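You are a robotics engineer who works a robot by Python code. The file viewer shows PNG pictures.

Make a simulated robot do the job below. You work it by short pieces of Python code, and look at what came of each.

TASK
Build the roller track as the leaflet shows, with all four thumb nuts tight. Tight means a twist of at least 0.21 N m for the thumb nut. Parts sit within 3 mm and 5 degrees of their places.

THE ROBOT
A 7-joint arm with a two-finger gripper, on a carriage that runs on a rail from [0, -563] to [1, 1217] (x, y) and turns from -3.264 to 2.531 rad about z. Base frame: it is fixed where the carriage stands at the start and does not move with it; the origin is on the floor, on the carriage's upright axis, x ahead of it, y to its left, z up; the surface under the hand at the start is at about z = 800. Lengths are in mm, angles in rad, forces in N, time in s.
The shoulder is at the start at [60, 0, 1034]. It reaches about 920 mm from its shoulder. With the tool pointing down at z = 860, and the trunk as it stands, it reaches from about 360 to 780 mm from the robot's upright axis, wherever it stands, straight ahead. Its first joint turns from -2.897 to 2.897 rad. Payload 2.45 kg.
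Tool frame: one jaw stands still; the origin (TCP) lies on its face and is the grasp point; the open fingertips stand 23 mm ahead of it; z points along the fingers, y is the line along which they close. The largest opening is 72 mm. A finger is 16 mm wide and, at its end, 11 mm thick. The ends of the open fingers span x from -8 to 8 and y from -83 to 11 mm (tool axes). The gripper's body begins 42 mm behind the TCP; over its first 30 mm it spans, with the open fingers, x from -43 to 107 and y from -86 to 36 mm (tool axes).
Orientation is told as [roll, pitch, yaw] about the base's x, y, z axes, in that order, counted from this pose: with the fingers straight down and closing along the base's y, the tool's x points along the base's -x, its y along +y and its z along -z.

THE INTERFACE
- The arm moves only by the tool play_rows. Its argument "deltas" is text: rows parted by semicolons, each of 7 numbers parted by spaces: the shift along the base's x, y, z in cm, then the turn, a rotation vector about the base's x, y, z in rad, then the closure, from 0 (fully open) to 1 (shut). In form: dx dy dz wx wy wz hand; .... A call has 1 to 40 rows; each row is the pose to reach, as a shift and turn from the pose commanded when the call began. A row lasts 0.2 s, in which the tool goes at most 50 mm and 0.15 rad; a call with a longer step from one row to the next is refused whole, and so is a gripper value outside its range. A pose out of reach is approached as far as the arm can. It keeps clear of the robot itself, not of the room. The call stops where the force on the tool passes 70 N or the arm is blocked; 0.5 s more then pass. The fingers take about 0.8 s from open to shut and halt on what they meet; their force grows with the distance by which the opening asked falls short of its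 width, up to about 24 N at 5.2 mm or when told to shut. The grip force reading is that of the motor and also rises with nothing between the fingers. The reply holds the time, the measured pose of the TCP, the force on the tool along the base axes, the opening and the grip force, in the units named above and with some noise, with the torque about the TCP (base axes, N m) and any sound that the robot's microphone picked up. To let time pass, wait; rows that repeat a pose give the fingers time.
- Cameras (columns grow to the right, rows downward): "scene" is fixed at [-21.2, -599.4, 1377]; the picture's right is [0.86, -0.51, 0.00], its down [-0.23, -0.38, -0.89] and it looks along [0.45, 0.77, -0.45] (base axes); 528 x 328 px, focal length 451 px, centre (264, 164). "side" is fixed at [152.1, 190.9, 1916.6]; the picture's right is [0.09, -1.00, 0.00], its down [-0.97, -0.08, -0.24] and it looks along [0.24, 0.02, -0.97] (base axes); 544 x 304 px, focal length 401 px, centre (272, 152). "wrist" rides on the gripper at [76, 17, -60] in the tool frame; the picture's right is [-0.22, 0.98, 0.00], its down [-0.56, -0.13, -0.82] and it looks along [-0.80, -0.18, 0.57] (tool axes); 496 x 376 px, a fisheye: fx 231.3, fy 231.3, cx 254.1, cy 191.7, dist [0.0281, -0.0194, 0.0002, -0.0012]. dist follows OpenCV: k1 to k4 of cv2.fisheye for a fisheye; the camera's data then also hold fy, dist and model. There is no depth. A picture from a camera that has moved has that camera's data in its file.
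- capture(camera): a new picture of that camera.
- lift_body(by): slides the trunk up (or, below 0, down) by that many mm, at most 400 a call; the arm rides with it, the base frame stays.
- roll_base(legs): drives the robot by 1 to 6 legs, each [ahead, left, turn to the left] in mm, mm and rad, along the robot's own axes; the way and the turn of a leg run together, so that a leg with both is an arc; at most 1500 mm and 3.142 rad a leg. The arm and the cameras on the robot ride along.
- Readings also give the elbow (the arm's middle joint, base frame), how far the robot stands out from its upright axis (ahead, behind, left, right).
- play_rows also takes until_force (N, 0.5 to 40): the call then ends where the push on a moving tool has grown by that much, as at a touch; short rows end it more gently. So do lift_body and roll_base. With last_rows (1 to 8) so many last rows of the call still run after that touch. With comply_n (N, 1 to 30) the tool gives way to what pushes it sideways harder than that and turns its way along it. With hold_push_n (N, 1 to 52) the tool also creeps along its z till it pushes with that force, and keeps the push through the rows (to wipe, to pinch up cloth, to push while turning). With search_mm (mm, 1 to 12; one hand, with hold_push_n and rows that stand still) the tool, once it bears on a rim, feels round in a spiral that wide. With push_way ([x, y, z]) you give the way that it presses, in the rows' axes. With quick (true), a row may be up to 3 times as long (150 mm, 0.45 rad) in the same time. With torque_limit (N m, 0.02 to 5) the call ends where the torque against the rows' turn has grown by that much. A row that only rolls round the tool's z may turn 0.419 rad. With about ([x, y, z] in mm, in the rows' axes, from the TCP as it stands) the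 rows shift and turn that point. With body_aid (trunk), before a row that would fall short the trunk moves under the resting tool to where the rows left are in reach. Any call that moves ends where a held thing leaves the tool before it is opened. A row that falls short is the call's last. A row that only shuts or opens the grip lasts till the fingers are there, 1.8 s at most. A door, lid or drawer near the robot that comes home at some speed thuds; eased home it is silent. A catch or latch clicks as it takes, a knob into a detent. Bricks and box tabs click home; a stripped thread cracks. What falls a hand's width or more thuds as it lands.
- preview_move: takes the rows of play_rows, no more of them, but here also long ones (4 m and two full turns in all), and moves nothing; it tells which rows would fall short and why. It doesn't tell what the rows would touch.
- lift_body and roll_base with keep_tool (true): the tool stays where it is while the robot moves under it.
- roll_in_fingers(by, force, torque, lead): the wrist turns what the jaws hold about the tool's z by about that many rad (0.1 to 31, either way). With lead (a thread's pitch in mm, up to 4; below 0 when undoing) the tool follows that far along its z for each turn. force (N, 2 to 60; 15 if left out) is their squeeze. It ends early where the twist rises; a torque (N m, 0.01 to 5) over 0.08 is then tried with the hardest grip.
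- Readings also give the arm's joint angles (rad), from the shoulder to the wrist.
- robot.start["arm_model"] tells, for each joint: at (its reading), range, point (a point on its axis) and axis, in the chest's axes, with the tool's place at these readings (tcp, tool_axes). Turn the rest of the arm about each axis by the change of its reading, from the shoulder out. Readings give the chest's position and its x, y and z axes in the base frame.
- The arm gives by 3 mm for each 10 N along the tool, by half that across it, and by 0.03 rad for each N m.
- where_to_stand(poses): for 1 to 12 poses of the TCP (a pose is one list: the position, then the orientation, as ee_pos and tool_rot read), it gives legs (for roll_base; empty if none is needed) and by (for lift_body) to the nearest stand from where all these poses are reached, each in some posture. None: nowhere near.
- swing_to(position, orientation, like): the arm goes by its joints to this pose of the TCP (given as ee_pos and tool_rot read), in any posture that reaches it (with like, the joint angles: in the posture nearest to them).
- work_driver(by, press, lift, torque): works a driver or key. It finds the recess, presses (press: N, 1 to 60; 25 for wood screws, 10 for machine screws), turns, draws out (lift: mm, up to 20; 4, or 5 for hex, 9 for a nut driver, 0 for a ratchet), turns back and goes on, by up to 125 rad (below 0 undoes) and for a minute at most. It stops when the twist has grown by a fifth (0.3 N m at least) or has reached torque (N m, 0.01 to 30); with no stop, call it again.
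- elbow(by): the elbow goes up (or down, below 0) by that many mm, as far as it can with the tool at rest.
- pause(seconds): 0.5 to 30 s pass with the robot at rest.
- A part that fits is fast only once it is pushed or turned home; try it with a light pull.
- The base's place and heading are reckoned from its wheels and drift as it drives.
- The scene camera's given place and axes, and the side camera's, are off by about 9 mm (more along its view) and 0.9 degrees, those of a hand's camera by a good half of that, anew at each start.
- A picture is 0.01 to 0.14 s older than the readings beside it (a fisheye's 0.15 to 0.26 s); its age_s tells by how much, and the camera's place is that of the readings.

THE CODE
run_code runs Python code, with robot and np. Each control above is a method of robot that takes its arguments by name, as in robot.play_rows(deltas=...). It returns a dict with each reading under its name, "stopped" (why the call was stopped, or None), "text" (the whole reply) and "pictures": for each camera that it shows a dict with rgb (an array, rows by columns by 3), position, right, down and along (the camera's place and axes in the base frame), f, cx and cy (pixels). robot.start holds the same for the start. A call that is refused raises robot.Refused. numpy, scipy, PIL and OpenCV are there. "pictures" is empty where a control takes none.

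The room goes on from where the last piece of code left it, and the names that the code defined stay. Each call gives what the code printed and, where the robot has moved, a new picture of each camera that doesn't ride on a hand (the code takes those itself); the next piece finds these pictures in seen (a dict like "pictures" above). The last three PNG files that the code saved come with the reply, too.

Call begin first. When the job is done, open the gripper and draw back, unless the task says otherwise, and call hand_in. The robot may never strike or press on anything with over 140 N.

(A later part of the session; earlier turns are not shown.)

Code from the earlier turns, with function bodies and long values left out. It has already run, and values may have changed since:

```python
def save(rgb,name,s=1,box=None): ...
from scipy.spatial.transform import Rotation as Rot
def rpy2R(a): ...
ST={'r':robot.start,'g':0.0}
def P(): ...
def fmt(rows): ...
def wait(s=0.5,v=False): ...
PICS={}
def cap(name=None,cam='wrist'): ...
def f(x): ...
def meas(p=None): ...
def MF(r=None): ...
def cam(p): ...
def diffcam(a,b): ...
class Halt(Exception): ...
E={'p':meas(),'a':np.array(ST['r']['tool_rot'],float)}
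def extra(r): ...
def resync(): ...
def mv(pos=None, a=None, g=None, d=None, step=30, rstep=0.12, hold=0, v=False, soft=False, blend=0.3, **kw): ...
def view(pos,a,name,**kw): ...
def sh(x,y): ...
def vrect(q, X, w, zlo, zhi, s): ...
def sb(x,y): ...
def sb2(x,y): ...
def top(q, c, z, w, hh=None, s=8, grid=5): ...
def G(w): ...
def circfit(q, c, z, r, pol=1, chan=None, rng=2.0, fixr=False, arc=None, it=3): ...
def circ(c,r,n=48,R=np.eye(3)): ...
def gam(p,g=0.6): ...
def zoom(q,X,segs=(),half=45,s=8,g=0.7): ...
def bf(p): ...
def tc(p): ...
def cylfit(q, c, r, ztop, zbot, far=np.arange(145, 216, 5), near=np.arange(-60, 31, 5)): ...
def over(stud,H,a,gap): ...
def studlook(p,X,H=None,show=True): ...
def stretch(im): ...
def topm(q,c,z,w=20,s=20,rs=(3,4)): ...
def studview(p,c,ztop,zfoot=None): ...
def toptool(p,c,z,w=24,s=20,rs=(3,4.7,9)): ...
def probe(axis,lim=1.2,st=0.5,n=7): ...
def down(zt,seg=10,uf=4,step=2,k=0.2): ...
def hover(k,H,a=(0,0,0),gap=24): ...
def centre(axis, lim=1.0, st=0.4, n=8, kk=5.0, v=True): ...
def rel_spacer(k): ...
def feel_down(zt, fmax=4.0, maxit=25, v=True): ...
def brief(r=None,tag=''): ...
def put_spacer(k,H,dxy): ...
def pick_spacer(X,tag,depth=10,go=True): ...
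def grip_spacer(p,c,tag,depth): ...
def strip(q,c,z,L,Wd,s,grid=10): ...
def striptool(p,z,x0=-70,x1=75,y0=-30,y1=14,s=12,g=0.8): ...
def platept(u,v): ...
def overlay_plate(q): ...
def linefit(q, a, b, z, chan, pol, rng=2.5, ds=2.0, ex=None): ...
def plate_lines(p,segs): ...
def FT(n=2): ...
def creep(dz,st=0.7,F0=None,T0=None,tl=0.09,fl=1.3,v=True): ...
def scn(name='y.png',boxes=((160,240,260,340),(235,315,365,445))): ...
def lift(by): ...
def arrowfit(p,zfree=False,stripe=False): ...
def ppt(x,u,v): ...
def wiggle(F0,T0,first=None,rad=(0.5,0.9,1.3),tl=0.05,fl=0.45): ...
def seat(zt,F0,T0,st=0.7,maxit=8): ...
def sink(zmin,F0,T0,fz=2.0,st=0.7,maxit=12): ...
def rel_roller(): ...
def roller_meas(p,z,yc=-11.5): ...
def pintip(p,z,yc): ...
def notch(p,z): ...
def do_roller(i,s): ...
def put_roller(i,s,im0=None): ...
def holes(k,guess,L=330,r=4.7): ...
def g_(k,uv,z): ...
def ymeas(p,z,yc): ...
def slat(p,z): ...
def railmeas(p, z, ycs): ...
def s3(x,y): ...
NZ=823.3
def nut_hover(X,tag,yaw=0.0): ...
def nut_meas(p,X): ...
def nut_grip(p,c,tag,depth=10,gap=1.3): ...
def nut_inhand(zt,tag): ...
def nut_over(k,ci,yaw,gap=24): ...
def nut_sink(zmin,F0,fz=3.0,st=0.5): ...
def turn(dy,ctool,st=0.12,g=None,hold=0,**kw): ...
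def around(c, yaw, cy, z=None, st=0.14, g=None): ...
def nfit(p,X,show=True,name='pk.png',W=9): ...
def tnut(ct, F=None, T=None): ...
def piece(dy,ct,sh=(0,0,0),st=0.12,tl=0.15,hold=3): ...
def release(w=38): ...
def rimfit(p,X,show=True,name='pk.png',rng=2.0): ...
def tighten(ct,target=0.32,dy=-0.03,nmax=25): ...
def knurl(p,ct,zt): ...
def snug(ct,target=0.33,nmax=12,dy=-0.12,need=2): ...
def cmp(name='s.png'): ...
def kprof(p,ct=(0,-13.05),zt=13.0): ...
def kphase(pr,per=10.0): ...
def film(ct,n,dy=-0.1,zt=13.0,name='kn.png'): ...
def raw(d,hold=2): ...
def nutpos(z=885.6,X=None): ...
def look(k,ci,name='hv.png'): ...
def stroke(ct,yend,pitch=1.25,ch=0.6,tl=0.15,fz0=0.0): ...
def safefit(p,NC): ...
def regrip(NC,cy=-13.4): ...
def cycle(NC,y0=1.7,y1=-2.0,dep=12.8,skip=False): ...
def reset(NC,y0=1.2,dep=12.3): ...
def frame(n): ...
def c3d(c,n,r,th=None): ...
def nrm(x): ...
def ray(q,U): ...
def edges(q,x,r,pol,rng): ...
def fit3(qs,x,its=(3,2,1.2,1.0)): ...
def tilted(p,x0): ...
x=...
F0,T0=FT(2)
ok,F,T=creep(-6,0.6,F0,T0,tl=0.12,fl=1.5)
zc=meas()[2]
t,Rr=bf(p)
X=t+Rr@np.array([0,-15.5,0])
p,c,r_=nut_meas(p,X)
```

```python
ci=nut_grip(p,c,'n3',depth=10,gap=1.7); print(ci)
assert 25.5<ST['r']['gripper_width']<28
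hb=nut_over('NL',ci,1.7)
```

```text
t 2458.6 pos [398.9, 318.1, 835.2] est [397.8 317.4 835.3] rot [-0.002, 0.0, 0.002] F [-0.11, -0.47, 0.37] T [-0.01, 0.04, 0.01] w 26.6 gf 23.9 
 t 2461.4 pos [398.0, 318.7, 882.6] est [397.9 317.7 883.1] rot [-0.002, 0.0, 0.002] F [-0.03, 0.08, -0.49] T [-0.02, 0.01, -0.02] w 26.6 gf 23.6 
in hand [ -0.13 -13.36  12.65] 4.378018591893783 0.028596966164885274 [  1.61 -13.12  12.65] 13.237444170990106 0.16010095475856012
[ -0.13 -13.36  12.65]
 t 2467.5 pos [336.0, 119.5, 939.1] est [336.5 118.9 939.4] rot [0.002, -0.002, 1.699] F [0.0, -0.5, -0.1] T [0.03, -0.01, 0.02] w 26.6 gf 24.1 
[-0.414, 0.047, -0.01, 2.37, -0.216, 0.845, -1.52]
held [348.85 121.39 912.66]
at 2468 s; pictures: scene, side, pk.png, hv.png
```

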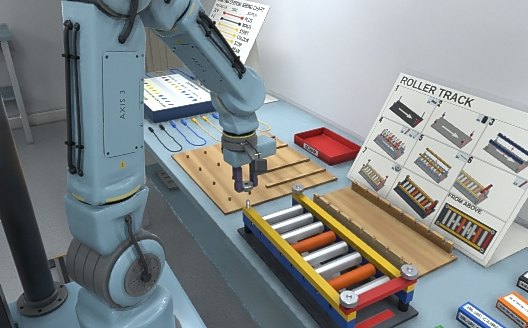

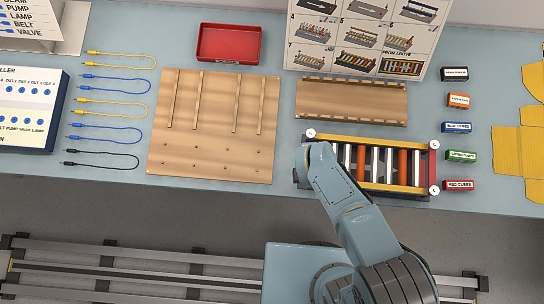

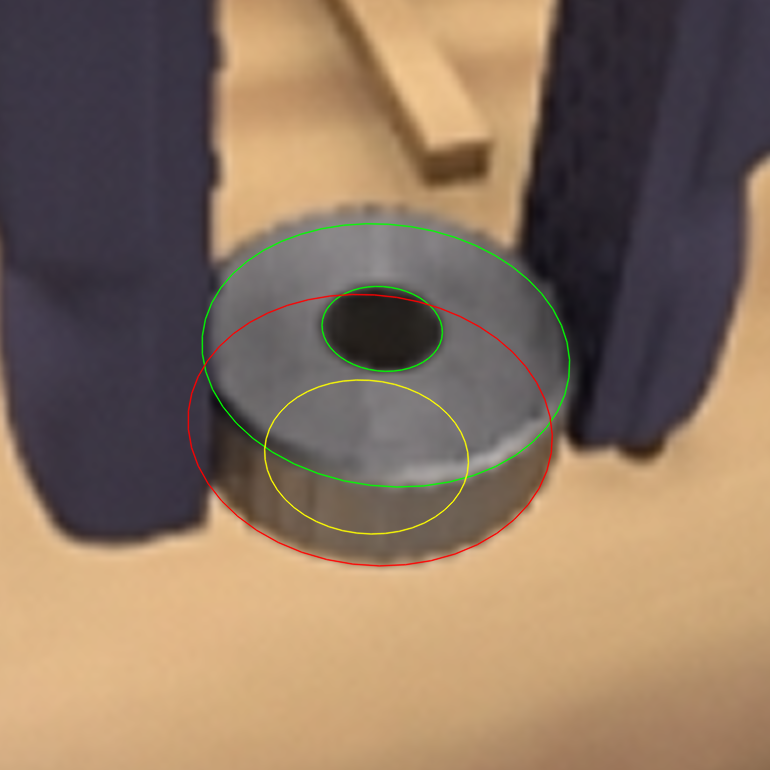

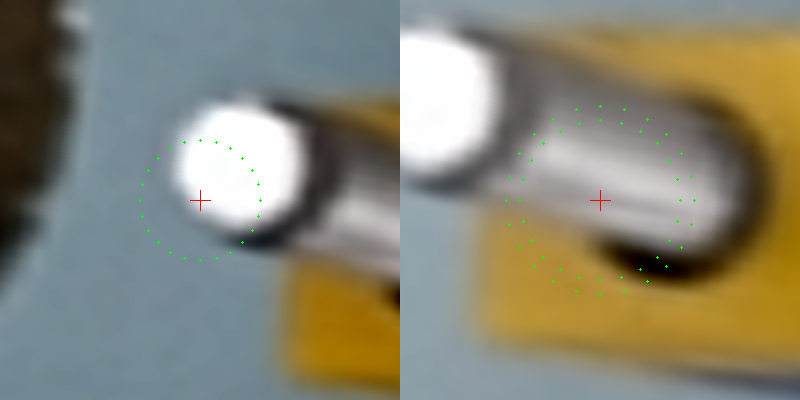

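```python
mv(d=[1.75,-1.95,-3],step=3,hold=2,blend=0); hb=look('NL',ci); F0,T0=FT(3); print(F0,T0)
a0=E['a']; Ra=rpy2R(a0); rows=[]
for y in np.arange(1.7,-2.01,-0.137):
    pos=np.r_[hb[:2],898]-rpy2R([0,0,y])@np.array([0,-18.5,0]); rows.append(list(pos-E['p'])+list(Rot.from_matrix(rpy2R([0,0,y])@Ra.T).as_rotvec())+[1])
print(robot.preview_move(deltas=fmt(rows))['text'])
```

```text
held [351.34 118.52 909.39]
[ 0.1  -0.14 -0.68] [ 0.01  0.   -0.01]
would fall short: row 24, 25, 26, 27, 28 (row 24: joint 7 at its end (1 is at the shoulder); short by 1.0 mm and 0.681 rad; another posture of the arm reaches the last pose; with body_aid the robot looks for a place from which the rows are in reach)
at 2471 s; pictures: scene, side, hv.png
```

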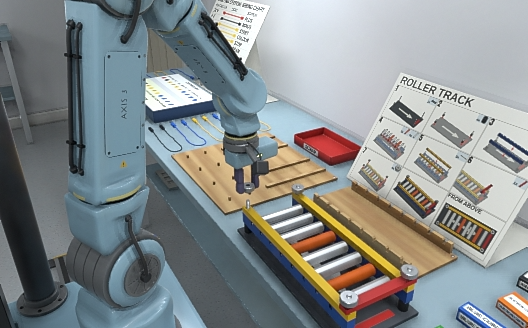

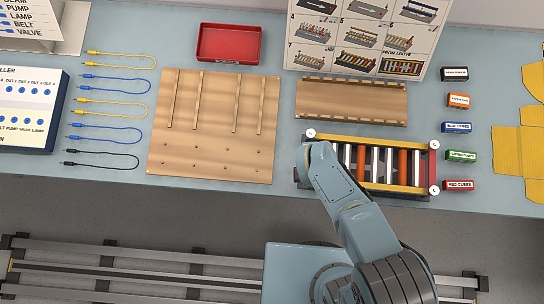

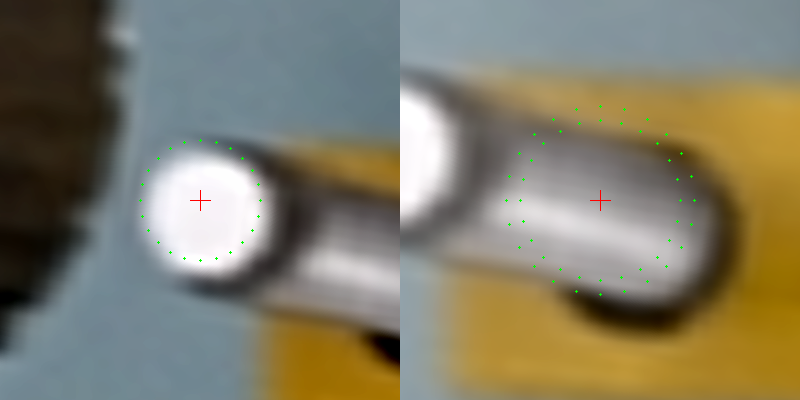

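```python
mv(d=[-0.7,-0.2,-17.5],step=4,hold=2,blend=0,v=True)
ok=nut_sink(897,F0); print(ok); brief()
p=cap('nl1'); save(zoom(tc(p),ci+[0,0,5],[],55,7,1.0),'pk.png')
```

```text
t 2472.4 pos [337.2, 117.1, 918.6] est [337.6 116.8 918.9] rot [0.002, -0.002, 1.699] F [0.19, -0.5, -0.38] T [-0.01, 0.03, -0.01] w 26.6 gf 24.3 
   z 915.4 [337.6 116.8] [0.9  1.67 1.32]
   z 915.4 [337.8 117.1] [0.14 0.57 0.89]
   z 914.9 [337.8 117.1] [0.89 1.2  2.35]
   z 914.9 [337.9 117.3] [1.08 1.66 2.44]
   z 914.9 [338.2 117.7] [0.2  0.94 0.85]
   z 914.9 [338.2 117.8] [-0.02  0.52  0.88]
   z 914.4 [338.2 117.8] [0.09 0.32 0.89]
   z 913.9 [338.2 117.8] [0.64 3.35 0.95]
   z 913.9 [338.3 118.3] [0.25 0.68 0.52]
   z 913.4 [338.3 118.3] [0.48 0.65 0.18]
   z 903.9 [338.3 118.3] [-0.46  0.74  0.25]
   z 903.4 [338.3 118.3] [-0.29  0.93  0.26]
   z 902.4 [338.3 118.5] [0.71 0.44 0.02]
   z 901.9 [338.3 118.5] [ 1.71 -0.52  0.6 ]
   z 901.9 [338.6 118.4] [ 2.79 -1.82  0.42]
   z 900.9 [339.1 118.1] [-3.13  1.57  4.16]
None
 t 2523.2 pos [337.7, 118.1, 902.4] est [338.6 118.4 900.9] rot [0.001, -0.002, 1.697] F [-0.21, 0.01, 2.64] T [-0.01, 0.01, 0.02] w 26.6 gf 24.1
at 2523 s; pictures: scene, side, pk.png
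```

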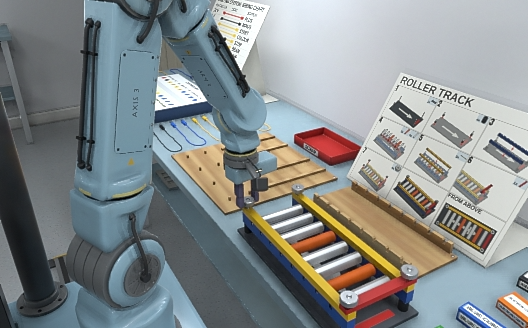

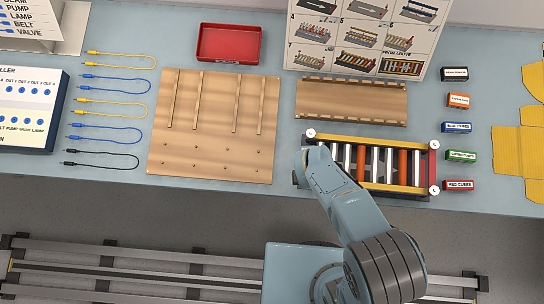

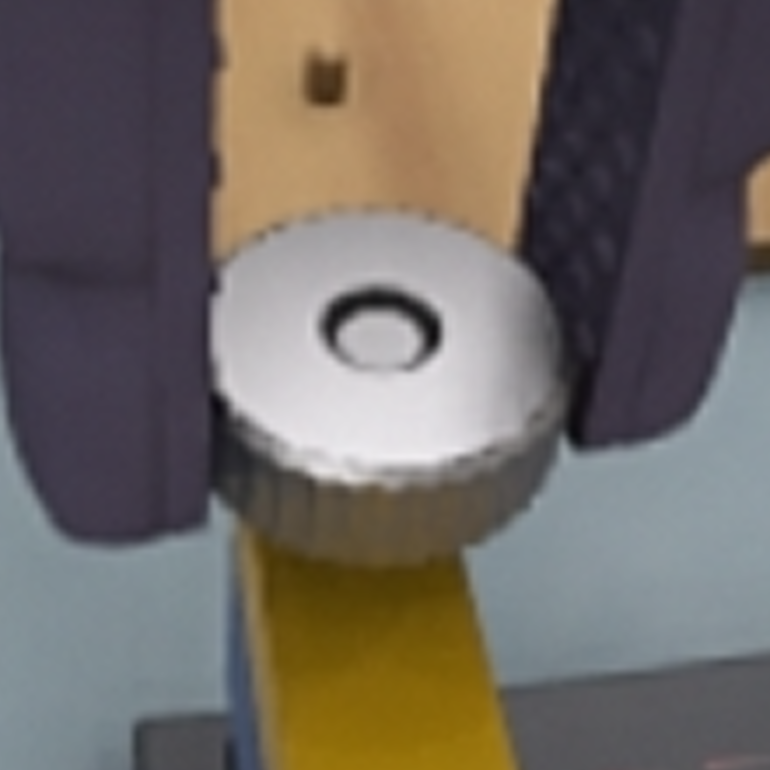

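```python
ct=np.array([0.0,-13.2,12.7])
done=stroke(ct,-1.9,fz0=2.5)
wait(0.5); p=cap(); t,R=bf(p); X=t+R@ct; print(X,nfit(p,X,W=4),rimfit(p,X)); print(ST['r']['joint angles'])
```

```text
yaw 1.10 z 902.9 [0.16 0.48 3.16] twist 0.023 w 26.6 j7 -0.88
  yaw 0.50 z 901.5 [ 0.95 -1.94  3.53] twist 0.051 w 26.6 j7 -0.288
  yaw -0.10 z 901.0 [ 2.97 -0.86  1.44] twist 0.020 w 26.6 j7 0.241
  yaw -0.70 z 901.3 [ 1.81 -3.94  3.55] twist 0.028 w 26.6 j7 0.78
  yaw -1.30 z 901.1 [ 0.28 -3.64  0.36] twist 0.043 w 26.6 j7 1.309
  yaw -1.90 z 901.7 [-3.49 -1.91  0.58] twist 0.011 w 26.6 j7 1.808
[350.77 117.75 888.21] (array([350.75, 117.83, 888.21]), array([  0.07, -13.25,  12.7 ]), 0.05, -1.02) (array([350.18, 117.48, 888.21]), array([ -0.44, -13.68,  12.7 ]), 0.2, 13.28)
[-0.969, 0.223, -0.688, 2.356, 0.052, 0.733, 1.808]
at 2535 s; pictures: scene, side, pk.png
```

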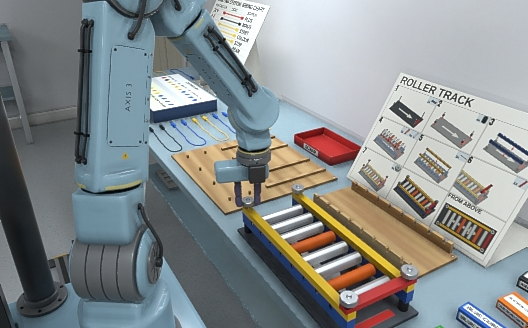

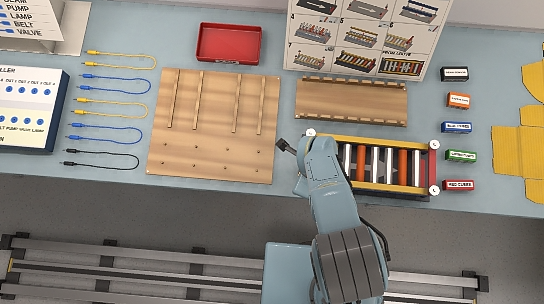

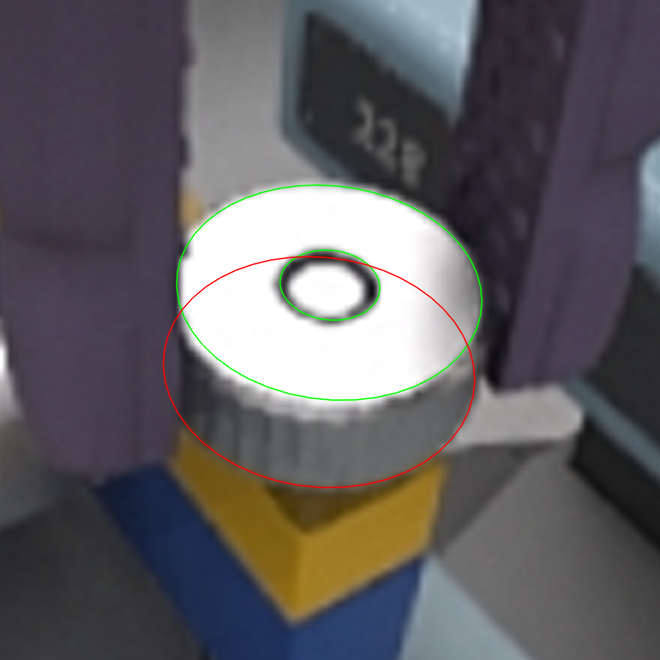

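```python
NC=np.array([351.0,118.8,889.2])
for k in range(4):
    done,NC,ct=cycle(NC,1.7,-1.9); print('=====',NC)
    if done: break
```

```text
free [350.38 118.08 889.2 ] [ -0.03 -18.84  12.27] 2  [-0.42  0.2   0.09]
 t 2543.2 pos [333.1, 117.1, 900.9] est [332.  115.7 902. ] rot [0.0, 0.007, 1.702] F [0.33, -0.21, -0.39] T [0.02, 0.01, -0.02] w 38.2 gf 0.0 
nut [351.29 119.77 889.2 ] [ -0.32 -18.77  11.76] 2 
gripped [351.34 120.31 889.2 ] [ -0.78 -13.11  11.94] 2  [3.13 0.5  0.03] 26.5
  yaw 1.09 z 901.6 [ 3.07 -2.49  0.22] twist 0.013 w 26.5 j7 -0.864
  yaw 0.50 z 900.9 [0.58 0.94 0.02] twist 0.027 w 26.5 j7 -0.312
  yaw -0.10 z 901.4 [ 0.6   1.35 -0.05] twist 0.033 w 26.5 j7 0.237
  yaw -0.70 z 899.5 [-0.39 -0.23 -0.41] twist 0.022 w 26.5 j7 0.771
  yaw -1.30 z 900.6 [ 2.77 -0.7  -6.73] twist -0.010 w 26.5 j7 1.311
  yaw -1.90 z 900.7 [ 0.61 -0.78  0.01] twist -0.007 w 26.5 j7 1.812
False [350.56 118.62 888.52] [ -1.09 -13.13  12.23] 2 
===== [350.93 119.   888.52]
free [350.36 118.29 888.52] [ -1.07 -17.68  11.69] 2  [ 0.38 -0.15  0.05]
 t 2568.4 pos [333.7, 115.6, 901.4] est [332.  115.9 901.3] rot [0.002, 0.001, 1.697] F [-0.49, -0.03, -0.2] T [-0.02, -0.04, 0.01] w 38.4 gf 0.0 
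nut [351.37 119.35 888.52] [ -0.58 -18.45  12.53] 2 
gripped [351.29 119.51 888.52] [ -0.58 -13.2   12.4 ] 2  [1.68 0.46 0.19] 26.8
  yaw 1.10 z 900.9 [ 0.34  0.08 -0.13] twist -0.023 w 26.8 j7 -0.873
  yaw 0.50 z 900.0 [ 1.96  1.48 -3.93] twist 0.038 w 26.8 j7 -0.311
  yaw -0.10 z 901.5 [ 0.65 -0.91 -0.15] twist 0.011 w 26.8 j7 0.248
  yaw -0.70 z 901.0 [ 1.46 -1.24 -0.06] twist 0.005 w 26.8 j7 0.782
  yaw -1.30 z 901.8 [ 0.59  1.11 -0.13] twist -0.009 w 26.8 j7 1.309
  yaw -1.90 z 900.8 [1.09 0.86 0.08] twist 0.005 w 26.8 j7 1.805
False [350.73 118.15 887.83] [ -0.83 -13.3   12.73] 2 
===== [350.88 118.95 887.83]
free [350.8  118.61 887.83] [  0.17 -16.38  11.57] 2  [-0.22 -0.07 -0.01]
 t 2593.9 pos [332.6, 116.4, 900.4] est [332.5 116.2 900.6] rot [0.001, 0.004, 1.7] F [0.05, -0.67, 0.06] T [0.02, 0.01, 0.02] w 37.5 gf 0.1 
nut [351.06 119.74 887.83] [ -0.41 -18.12  12.87] 2 
gripped [351.17 120.53 887.83] [ -0.48 -13.41  14.24] 2  [ 0.11 -0.11  0.4 ] 26.9
  yaw 1.10 z 902.9 [0.32 0.55 2.99] twist 0.032 w 26.9 j7 -0.869
  yaw 0.50 z 902.8 [ 0.92  0.04 -0.01] twist 0.009 w 26.9 j7 -0.288
  yaw -0.10 z 900.8 [ 3.94 -0.94 -0.2 ] twist 0.028 w 26.9 j7 0.246
  yaw -0.70 z 900.9 [ 2.76 -2.16  0.2 ] twist 0.014 w 26.9 j7 0.791
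  yaw -1.30 z 900.7 [ 0.03 -1.29  3.64] twist -0.006 w 26.9 j7 1.316
  yaw -1.90 z 901.3 [-0.46  0.22  0.04] twist -0.049 w 26.9 j7 1.834
False [350.94 118.24 887.15] [ -0.71 -13.57  14.19] 2 
===== [350.93 119.26 887.15]
free [350.84 117.96 887.15] [ -0.97 -18.39  15.52] 2  [-0.21  0.34  0.04]
 t 2618.8 pos [333.0, 116.1, 899.9] est [332.5 115.6 899.9] rot [0.0, 0.003, 1.7] F [-0.33, -0.11, -0.03] T [0.02, 0.0, 0.01] w 37.7 gf 0.1 
nut [350.6  118.95 887.15] [ -0.7  -18.35  11.73] 2 
gripped [351.54 119.44 887.15] [ -0.66 -13.1   12.86] 2  [3.36 0.45 0.04] 26.9
  yaw 1.09 z 900.6 [-0.49  0.66  3.33] twist 0.005 w 26.9 j7 -0.867
  yaw 0.50 z 900.7 [ 2.29  0.44 -0.34] twist -0.019 w 26.9 j7 -0.293
  yaw -0.10 z 899.7 [ 0.81  1.55 -0.16] twist 0.001 w 26.9 j7 0.262
  yaw -0.70 z 900.2 [ 2.99 -2.21  0.34] twist 0.022 w 26.9 j7 0.801
  yaw -1.30 z 899.3 [0.34 0.56 0.21] twist 0.016 w 26.9 j7 1.307
  yaw -1.90 z 900.6 [ 0.18 -2.25  0.44] twist -0.017 w 26.9 j7 1.833
False [350.23 118.37 886.46] [ -0.93 -13.31  13.5 ] 2 
===== [351.06 118.98 886.46]
at 2635 s; pictures: scene, side, pk.png
```

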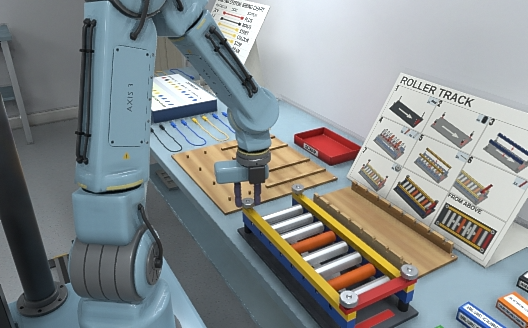

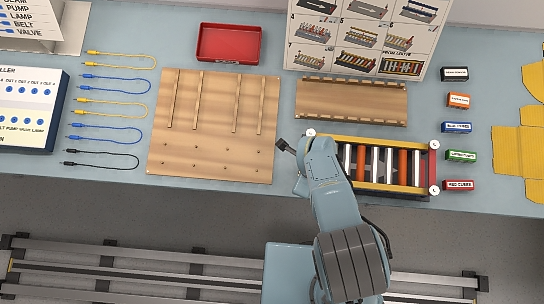

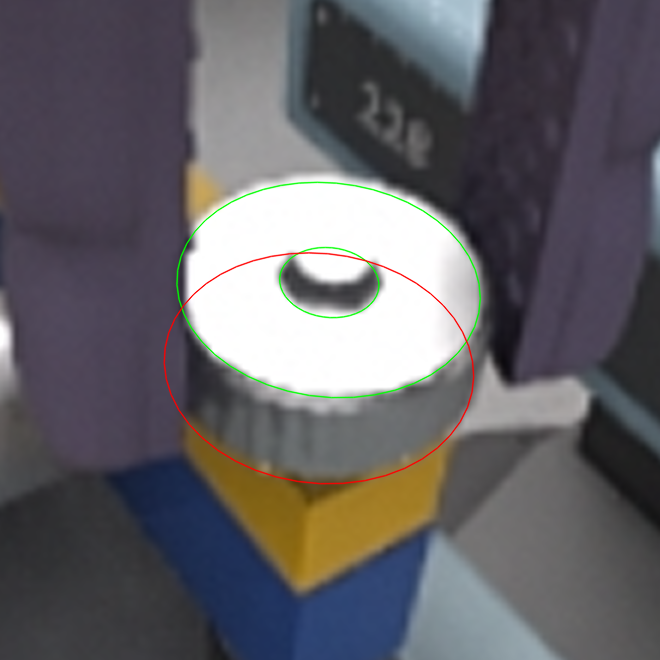

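```python
NC[2]+=0.7
for k in range(4):
    done,NC,ct=cycle(NC,1.7,-1.9); print('=====',NC)
    if done: break
print(done,E)
```

```text
free [351.94 119.47 887.16] [ -0.88 -17.96  11.66] 2  [ 0.45 -0.24 -0.13]
 t 2643.5 pos [334.0, 117.5, 898.8] est [333.6 117.1 900. ] rot [0.001, 0.003, 1.699] F [0.0, -0.33, 0.12] T [0.0, 0.01, 0.04] w 37.7 gf 0.1 
nut [350.92 119.12 887.16] [  1.7  -17.96  11.8 ] 2 
gripped [351.04 119.5  887.16] [ -0.31 -13.05  13.08] 2  [2.41 0.19 0.09] 26.7
  yaw 1.10 z 898.7 [-3.39  1.5   0.14] twist 0.042 w 26.7 j7 -0.86
  yaw 0.49 z 899.5 [-2.34  1.54  0.23] twist 0.037 w 26.7 j7 -0.3
  yaw -0.10 z 899.3 [-0.09  2.57 -0.05] twist -0.016 w 26.7 j7 0.25
  yaw -0.71 z 898.7 [ 4.32  1.09 -0.17] twist -0.015 w 26.7 j7 0.796
  yaw -1.30 z 899.9 [ 3.05 -0.97 -0.1 ] twist 0.047 w 26.7 j7 1.323
  yaw -1.90 z 898.8 [ 0.2  -0.63 -0.22] twist -0.017 w 26.7 j7 1.848
False [351.6  119.56 886.48] [ -0.33 -13.09  12.48] 2 
===== [351.27 119.23 886.48]
free [351.85 119.26 886.48] [  0.97 -16.96  11.73] 2  [ 0.3   0.22 -0.27]
 t 2668.5 pos [334.1, 118.0, 900.1] est [333.5 116.9 899.3] rot [0.004, 0.004, 1.695] F [0.04, -0.03, 0.24] T [-0.04, 0.0, 0.0] w 38.2 gf 0.1 
nut [350.94 119.53 886.48] [  0.89 -17.81  13.58] 1 
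gripped [350.87 119.61 886.48] [  0.51 -13.    13.43] 1  [0.05 0.02 0.32] 26.6
  yaw 1.09 z 899.7 [-3.08  1.77  0.06] twist 0.019 w 26.6 j7 -0.852
  yaw 0.50 z 899.0 [1.42 1.87 0.01] twist -0.048 w 26.6 j7 -0.291
  yaw -0.10 z 899.9 [-1.87 -1.   -0.08] twist -0.008 w 26.6 j7 0.264
  yaw -0.70 z 899.4 [ 0.53 -0.96 -0.03] twist 0.007 w 26.2 j7 0.803
  yaw -1.30 z 899.6 [2.48 3.6  0.15] twist 0.058 w 26.2 j7 1.337
  yaw -1.90 z 899.6 [ 2.55  2.66 -0.11] twist 0.064 w 26.2 j7 1.84
False [351.84 118.84 885.8 ] [ -0.   -12.99  13.32] 2 
===== [351.32 119.33 885.8 ]
free [351.25 119.   885.8 ] [  0.36 -16.48  13.71] 2  [ 0.07 -0.42  0.09]
 t 2694.4 pos [334.6, 115.4, 898.4] est [332.9 116.6 898.6] rot [0.002, 0.004, 1.697] F [0.09, -0.01, -0.64] T [0.03, -0.02, 0.01] w 38.5 gf 0.0 
nut [351.11 118.95 885.8 ] [  0.26 -17.15  11.8 ] 1 
gripped [351.06 118.77 885.8 ] [  0.19 -12.69  12.52] 1  [2.26 0.28 0.54] 26.4
   STOP stopped in row 4: the torque grew by the amount asked; the commanded pose is now the measured one ['stopped in row 4: the torque grew by the amount asked; the commanded pose is now the measured one']
  yaw 1.41 z 897.6 [ 0.4  0.9 -0.1] twist -0.092 w 26.4 j7 -1.157
True [350.99 118.92 885.74] [  0.61 -12.76  11.75] 1 
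===== [351.23 119.11 885.74]
True {'p': array([338.34, 121.56, 898.07]), 'a': array([0.  , 0.  , 1.41])}
at 2700 s; pictures: scene, side, pk.png
```

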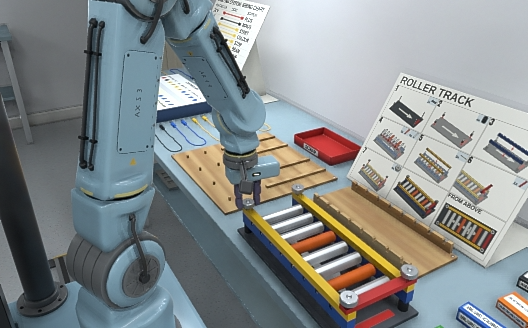

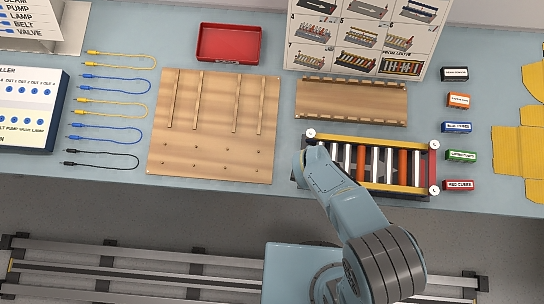

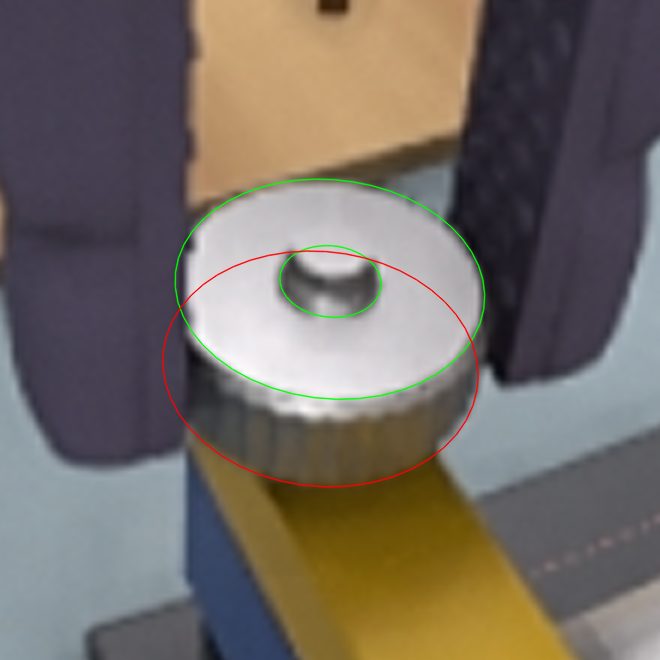

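```python
E['a']=np.array([0,0,E['a'][2]])
o=film(ct,31,zt=12.3)
p=cap(); print(rimfit(p,NC),MF())
```

```text
yaw 1.32 twist 0.16 then 0.13  hand 5.5 deg, nut 4.9 deg (contrast 0.5) [-0.4 -0.4  0.2] 26.4 []
  yaw 1.22 twist 0.09 then 0.03  hand 5.9 deg, nut 4.9 deg (contrast 0.5) [-0.9 -0.1  0. ] 26.4 []
  yaw 1.12 twist 0.21 then 0.06  hand 5.7 deg, nut 5.3 deg (contrast 0.7) [1.  2.7 0.2] 26.4 []
  yaw 1.02 twist 0.20 then 0.09  hand 5.6 deg, nut 5.5 deg (contrast 1.1) [ 1.   2.2 -0.2] 26.4 []
  yaw 0.92 twist 0.13 then 0.07  hand 5.7 deg, nut 5.7 deg (contrast 1.1) [1.2 1.3 0.3] 26.4 []
  yaw 0.82 twist 0.15 then 0.08  hand 5.6 deg, nut 5.5 deg (contrast 0.8) [ 0.4 -0.6  0. ] 26.4 []
  yaw 0.71 twist 0.21 then 0.12  hand 6.2 deg, nut 6.1 deg (contrast 0.7) [-2.   1.1  0.2] 26.4 []
  yaw 0.62 twist 0.19 then 0.15  hand 5.4 deg, nut 5.6 deg (contrast 0.5) [ 0.2 -0.1  0.2] 26.4 []
  yaw 0.52 twist 0.23 then 0.18  hand 5.7 deg, nut 5.0 deg (contrast 0.2) [-1.4  0.5 -0. ] 26.4 []
  yaw 0.42 twist 0.29 then 0.22  hand 5.7 deg, nut 6.4 deg (contrast 0.2) [ 0.7 -1.8 -0.1] 26.4 []
  yaw 0.32 twist 0.23 then 0.11  hand 6.0 deg, nut 1.1 deg (contrast 0.2) [1.1 0.4 0.5] 26.4 []
  yaw 0.22 twist 0.23 then 0.13  hand 5.7 deg, nut 5.1 deg (contrast 0.4) [ 0.6  0.5 -0.2] 26.4 []
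  yaw 0.12 twist 0.29 then 0.13  hand 5.6 deg, nut 4.5 deg (contrast 0.4) [-1.1 -1.6  0.1] 26.4 []
  yaw 0.01 twist 0.19 then 0.10  hand 6.1 deg, nut 0.5 deg (contrast 0.8) [ 0.8 -0.6  0.2] 27.0 []
  yaw -0.08 twist 0.21 then 0.11  hand 5.4 deg, nut 1.0 deg (contrast 1.0) [-0.2  1.5  0.5] 27.0 []
  yaw -0.18 twist 0.11 then 0.07  hand 5.9 deg, nut -0.8 deg (contrast 1.3) [-0.2  0.   0.1] 27.0 []
  yaw -0.29 twist 0.04 then -0.01  hand 6.0 deg, nut 0.8 deg (contrast 1.3) [-0.5  0.3  0.2] 27.0 []
  yaw -0.38 twist 0.24 then 0.10  hand 5.4 deg, nut 1.3 deg (contrast 1.2) [0.4 0.6 0.4] 26.6 []
  yaw -0.48 twist 0.29 then 0.14  hand 5.9 deg, nut 2.9 deg (contrast 1.2) [ 0.8 -0.2  0.6] 26.6 []
  yaw -0.58 twist 0.34 then 0.19  hand 5.4 deg, nut 5.0 deg (contrast 1.3) [ 2.2  2.  -0. ] 26.6 []
  yaw -0.69 twist 0.13 then 0.13  hand 6.1 deg, nut 3.8 deg (contrast 1.7) [-2.5  1.5 -3.1] 26.6 []
  yaw -0.78 twist 0.15 then 0.08  hand 5.4 deg, nut -0.9 deg (contrast 1.7) [ 0.4 -1.2 -0.2] 26.6 []
  yaw -0.88 twist 0.13 then 0.07  hand 5.9 deg, nut 0.6 deg (contrast 1.7) [-2.4  0.2 -0.3] 26.6 []
  yaw -0.98 twist 0.09 then 0.01  hand 5.8 deg, nut 1.0 deg (contrast 1.7) [ 0.2 -1.6 -3. ] 26.6 []
  yaw -1.08 twist 0.09 then 0.08  hand 5.7 deg, nut 1.0 deg (contrast 1.7) [-0.4 -0.1  3.2] 26.4 []
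  yaw -1.18 twist 0.28 then 0.13  hand 5.4 deg, nut 1.4 deg (contrast 1.4) [ 0.2 -0.5  3.5] 26.4 []
  yaw -1.28 twist 0.27 then 0.15  hand 6.0 deg, nut -0.1 deg (contrast 1.0) [0.8 0.5 2.7] 26.8 []
  yaw -1.38 twist 0.13 then 0.13  hand 5.8 deg, nut -0.0 deg (contrast 0.6) [ 1.9  2.5 -0. ] 26.8 []
  yaw -1.48 twist 0.09 then 0.05  hand 5.6 deg, nut -1.2 deg (contrast 0.6) [1.5 1.5 0.6] 26.8 []
  yaw -1.59 twist -0.01 then -0.03  hand 6.1 deg, nut 6.8 deg (contrast 0.3) [1.9 0.8 0.4] 26.6 []
  yaw -1.68 twist 0.21 then 0.10  hand 5.4 deg, nut -0.5 deg (contrast 0.3) [-0.2 -1.3  0.2] 26.6 []
(array([352.46, 119.01, 885.74]), array([  0.07, -12.53,  12.59]), 0.17, 12.83) [-0.2  -1.27  0.19]
at 2735 s; pictures: scene, side, kn.png, pk.png
```

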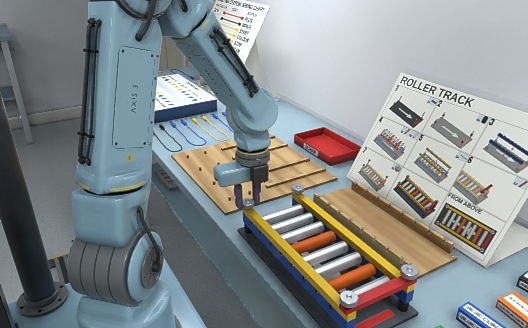

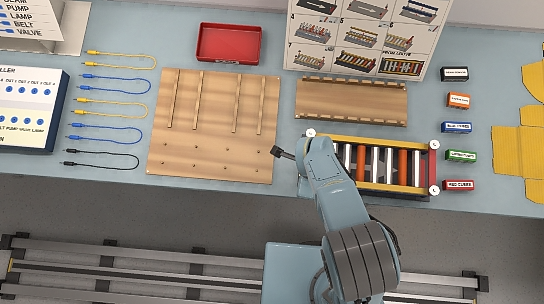

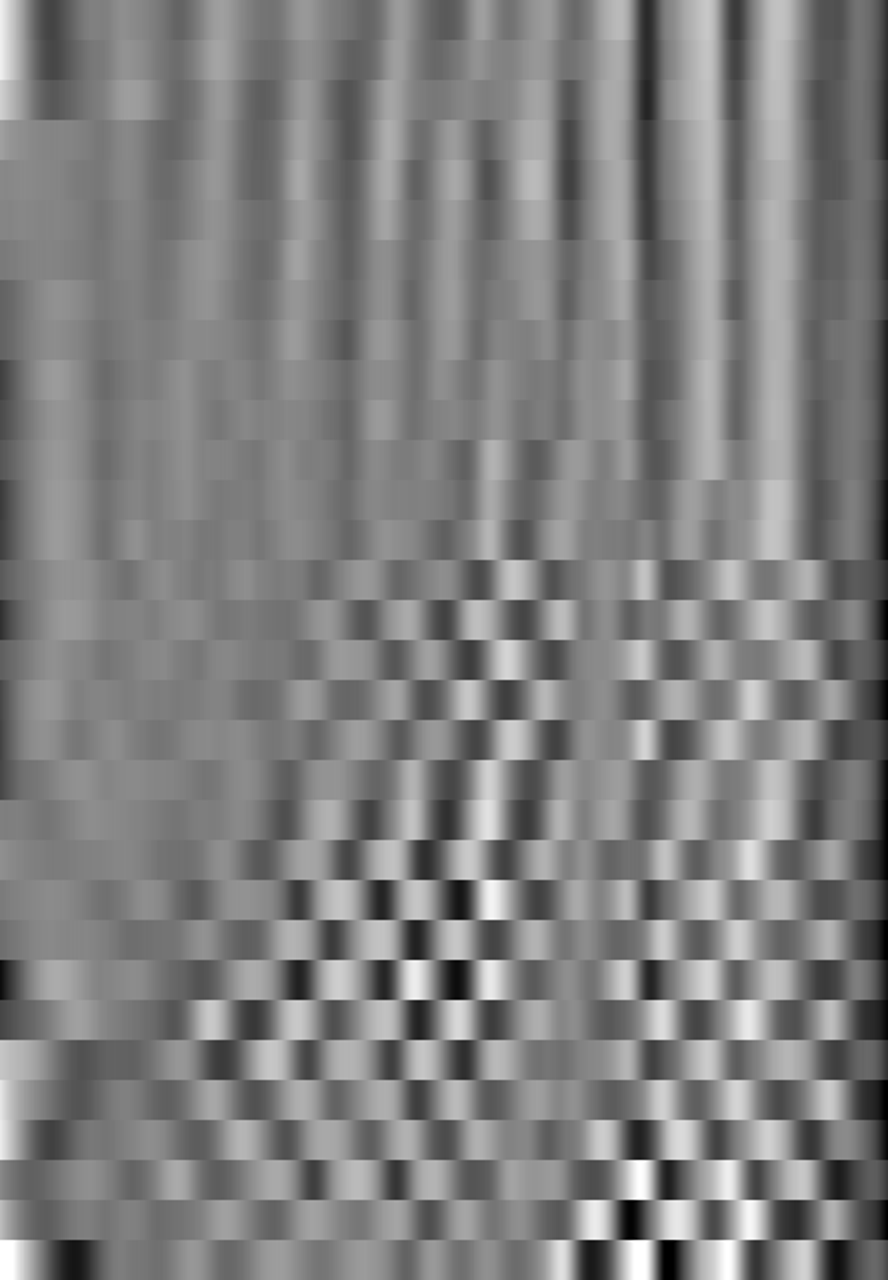

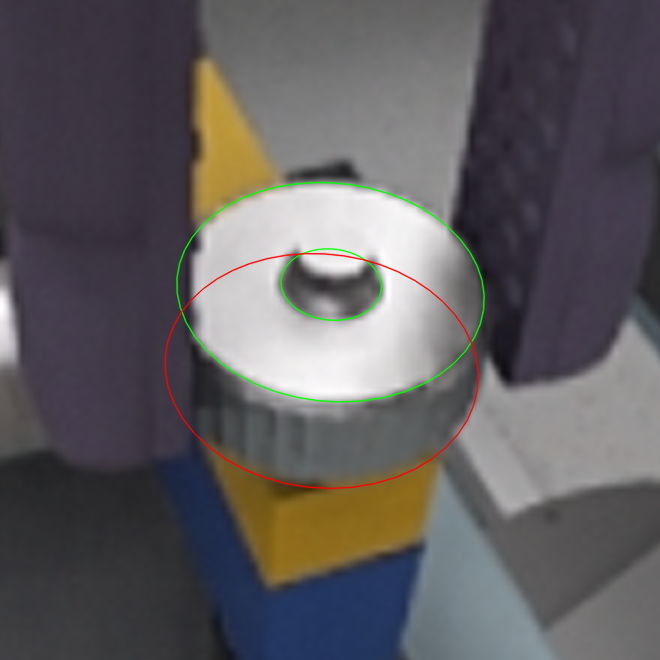

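```python
release(); wait(0.5,True); mv(d=[0,0,20],step=5); mv(pos=[None,None,965]); E['a']=np.array([0,0,E['a'][2]])
NUT={'NL':np.array([351.3,119.1,885.6]),'FL':np.array([475.3,117.0,885.6]),'NR':np.array([344.7,-210.8,895.7]),'FR':np.array([467.9,-213.4,895.7])}
def approach(k,yaw):
    NC=NUT[k]; a=[0,0,yaw]; t=NC-rpy2R(a)@np.array([0,-18.5,0])
    mv([t[0],t[1],965],a,g=G(38)); p=view([t[0],t[1],NC[2]+33],a,'ap',step=12); c,ct,e,sc=safefit(p,NC); print('above',c,ct,e)
    assert e>=1
    R=rpy2R(a); mv(d=R@np.array([ct[0]*0.7,ct[1]+18.5,0]),hold=1,blend=0)
    r=mv(d=[0,0,12.5-ct[2]],step=4,until_force=4.5,blend=0); assert not r['stopped']
    return regrip(c)
def leave():
    release(); wait(0.5,True); mv(d=[0,0,20],step=5); mv(pos=[None,None,965]); E['a']=np.array([0,0,E['a'][2]])
c,ct=approach('FL',0.1)
o=film(ct,13,zt=12.6); leave()
```

```text
t 2736.9 pos [370.6, 117.1, 899.1] est [369.1 118.2 898.7] rot [0.005, 0.005, -1.683] F [-0.07, 0.13, 0.31] T [0.0, 0.04, 0.0] w 38.5 gf 0.0 
above [475.35 116.92 885.6 ] [ -1.25 -18.89  34.4 ] 1
nut [474.62 116.8  885.6 ] [  0.81 -17.79  11.39] 1 
gripped [474.3  116.89 885.6 ] [  0.84 -13.41  11.85] 1  [ 0.27 -2.48 -0.11] 26.9
  yaw 0.01 twist 0.13 then 0.11  hand 5.0 deg, nut -1.2 deg (contrast 1.5) [-0.6 -1.4  0.2] 27.3 []
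  yaw -0.10 twist 0.10 then 0.04  hand 6.0 deg, nut 0.3 deg (contrast 1.9) [ 0.8 -3.6  2.2] 26.6 []
  yaw -0.20 twist 0.15 then 0.12  hand 5.7 deg, nut 2.6 deg (contrast 2.2) [ 0.6 -0.7  0. ] 26.2 []
  yaw -0.29 twist 0.26 then 0.14  hand 5.3 deg, nut -0.8 deg (contrast 2.3) [ 1.6 -0.7 -0. ] 26.2 []
  yaw -0.39 twist 0.23 then 0.15  hand 5.8 deg, nut 0.5 deg (contrast 2.4) [-1.4  1.3  0.2] 26.7 []
  yaw -0.50 twist 0.16 then 0.18  hand 6.2 deg, nut -0.6 deg (contrast 2.6) [1.8 3.  0.1] 27.2 []
  yaw -0.60 twist 0.10 then 0.03  hand 5.7 deg, nut -0.2 deg (contrast 2.6) [ 0.7 -0.   0. ] 26.7 []
  yaw -0.70 twist -0.05 then -0.04  hand 5.9 deg, nut 0.7 deg (contrast 2.5) [ 0.6 -1.   0. ] 26.4 []
  yaw -0.80 twist 0.21 then 0.19  hand 5.4 deg, nut 0.1 deg (contrast 2.4) [ 0.2 -1.   0. ] 26.4 []
  yaw -0.90 twist 0.28 then 0.16  hand 5.7 deg, nut -0.1 deg (contrast 1.9) [ 0.  -0.8  0.3] 26.8 []
  yaw -0.99 twist 0.19 then 0.17  hand 5.7 deg, nut 0.5 deg (contrast 1.5) [ 0.2  1.  -0.2] 26.8 []
  yaw -1.09 twist 0.13 then 0.11  hand 5.7 deg, nut 0.5 deg (contrast 1.2) [0.3 2.  0.3] 27.1 []
  yaw -1.19 twist 0.07 then 0.10  hand 5.7 deg, nut 0.4 deg (contrast 1.1) [2.1 1.3 0.5] 26.7 []
 t 2766.5 pos [491.9, 122.3, 897.9] est [491.9 123.  897.5] rot [0.004, 0.005, -1.203] F [-0.12, -0.22, -0.2] T [-0.03, 0.03, -0.01] w 37.6 gf 0.1
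at 2768 s; pictures: scene, side, pk.png, kn.png
```

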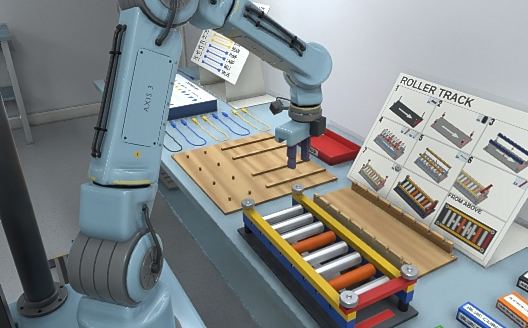

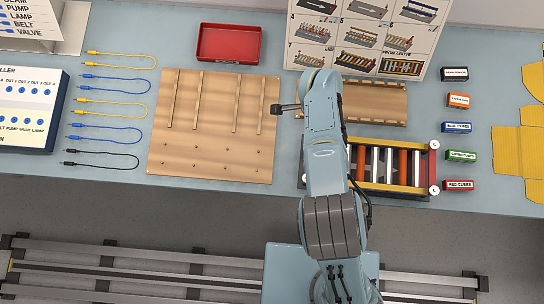

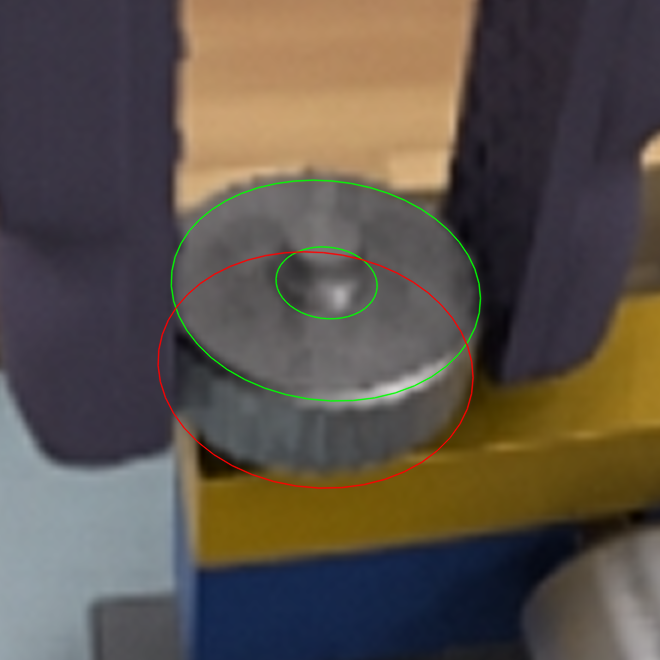

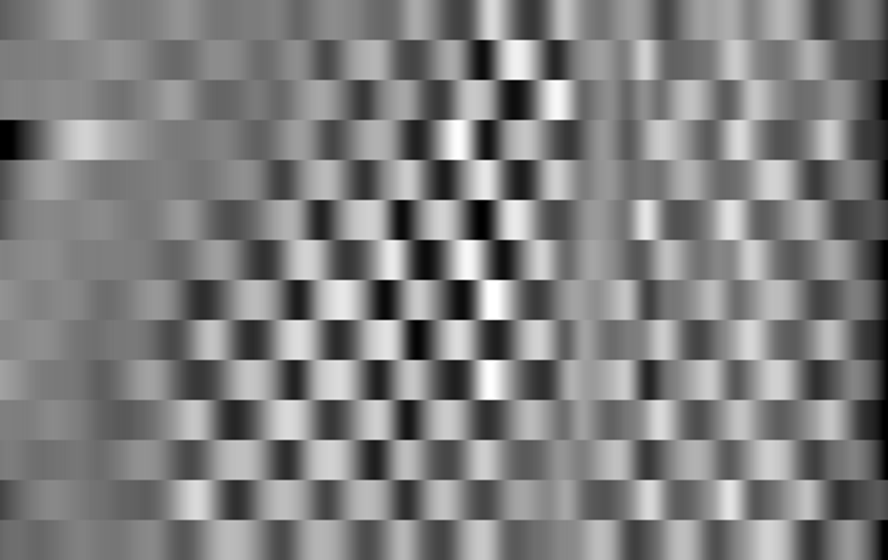

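```python
mv([470,-100,965],[0,0,0.5])
c,ct=approach('FR',1.2); o=film(ct,13,zt=12.6,name='kn1.png'); leave()
c,ct=approach('NR',0.9); o=film(ct,13,zt=12.6,name='kn2.png'); leave()
```

```text
above [ 468.09 -213.37  895.7 ] [  0.31 -19.16  32.78] 1
nut [ 467.43 -213.71  895.7 ] [ -0.31 -18.58  11.97] 1 
   no usable fit ['hole', array([ 470.7, -210. ]), 0.27, -0.23, 'rim', array([ 466.8, -212.3]), 0.58, 13.91]
gripped [ 467.43 -213.71  895.7 ] [  1.   -12.73  12.68] 0  [ 1.99 -1.17  0.63] 26.8
  yaw 1.10 twist 0.14 then 0.04  hand 5.4 deg, nut -0.2 deg (contrast 3.1) [0.5 0.2 3.2] 26.8 []
  yaw 1.00 twist 0.08 then 0.08  hand 5.5 deg, nut -0.1 deg (contrast 3.7) [1.  0.3 0.2] 26.8 []
  yaw 0.90 twist 0.17 then 0.12  hand 6.1 deg, nut 1.6 deg (contrast 4.0) [ 1.2 -0.2  0.2] 26.1 []
  yaw 0.80 twist 0.32 then 0.16  hand 5.5 deg, nut 1.1 deg (contrast 4.1) [-2.5  1.3 -0. ] 26.1 []
  yaw 0.70 twist 0.33 then 0.12  hand 5.6 deg, nut 1.2 deg (contrast 4.1) [-3.3  0.3  0. ] 26.7 []
  yaw 0.60 twist 0.19 then 0.09  hand 5.8 deg, nut 0.6 deg (contrast 4.4) [-3.   1.2  0.2] 26.7 []
  yaw 0.50 twist 0.16 then 0.12  hand 5.7 deg, nut 1.4 deg (contrast 4.0) [-2.8  2.5  0.9] 27.3 []
  yaw 0.40 twist 0.05 then 0.02  hand 5.9 deg, nut 0.1 deg (contrast 4.0) [-0.6  0.6  0.2] 26.5 []
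  yaw 0.30 twist 0.15 then 0.10  hand 5.5 deg, nut 0.4 deg (contrast 2.8) [ 1.7  0.  -0.1] 26.5 []
  yaw 0.20 twist 0.29 then 0.14  hand 6.0 deg, nut 1.9 deg (contrast 2.1) [-2.1  1.5 -0.2] 26.5 []
  yaw 0.10 twist 0.20 then 0.14  hand 5.6 deg, nut -1.8 deg (contrast 1.0) [-2.1  1.1  0.3] 26.5 []
  yaw 0.01 twist 0.15 then 0.17  hand 5.6 deg, nut 4.5 deg (contrast 0.4) [0.4 2.2 0.6] 27.0 []
  yaw -0.10 twist 0.06 then 0.08  hand 5.8 deg, nut 1.3 deg (contrast 0.4) [-0.7  2.  -0.4] 26.8 []
 t 2798.4 pos [470.1, -195.6, 908.3] est [ 469.7 -195.7  909. ] rot [0.003, 0.006, -0.102] F [-0.09, -0.49, -0.5] T [-0.01, -0.01, 0.02] w 38.1 gf 0.0 
   no usable fit ['hole', array([ 343. , -211.1]), 0.1, -0.19, 'rim', array([ 343.1, -210.5]), 0.93, 12.57]
above [ 344.7 -210.8  895.7] [ -0.37 -19.5   32.67] 0
Traceback (most recent call last):
  File "code171", line 3, in <module>
    c,ct=approach('NR',0.9); o=film(ct,13,zt=12.6,name='kn2.png'); leave()
         ~~~~~~~~^^^^^^^^^^
  File "code170", line 6, in approach
    assert e>=1
           ^^^^
AssertionError
at 2805 s; pictures: scene, side, kn1.png, pk.png
```

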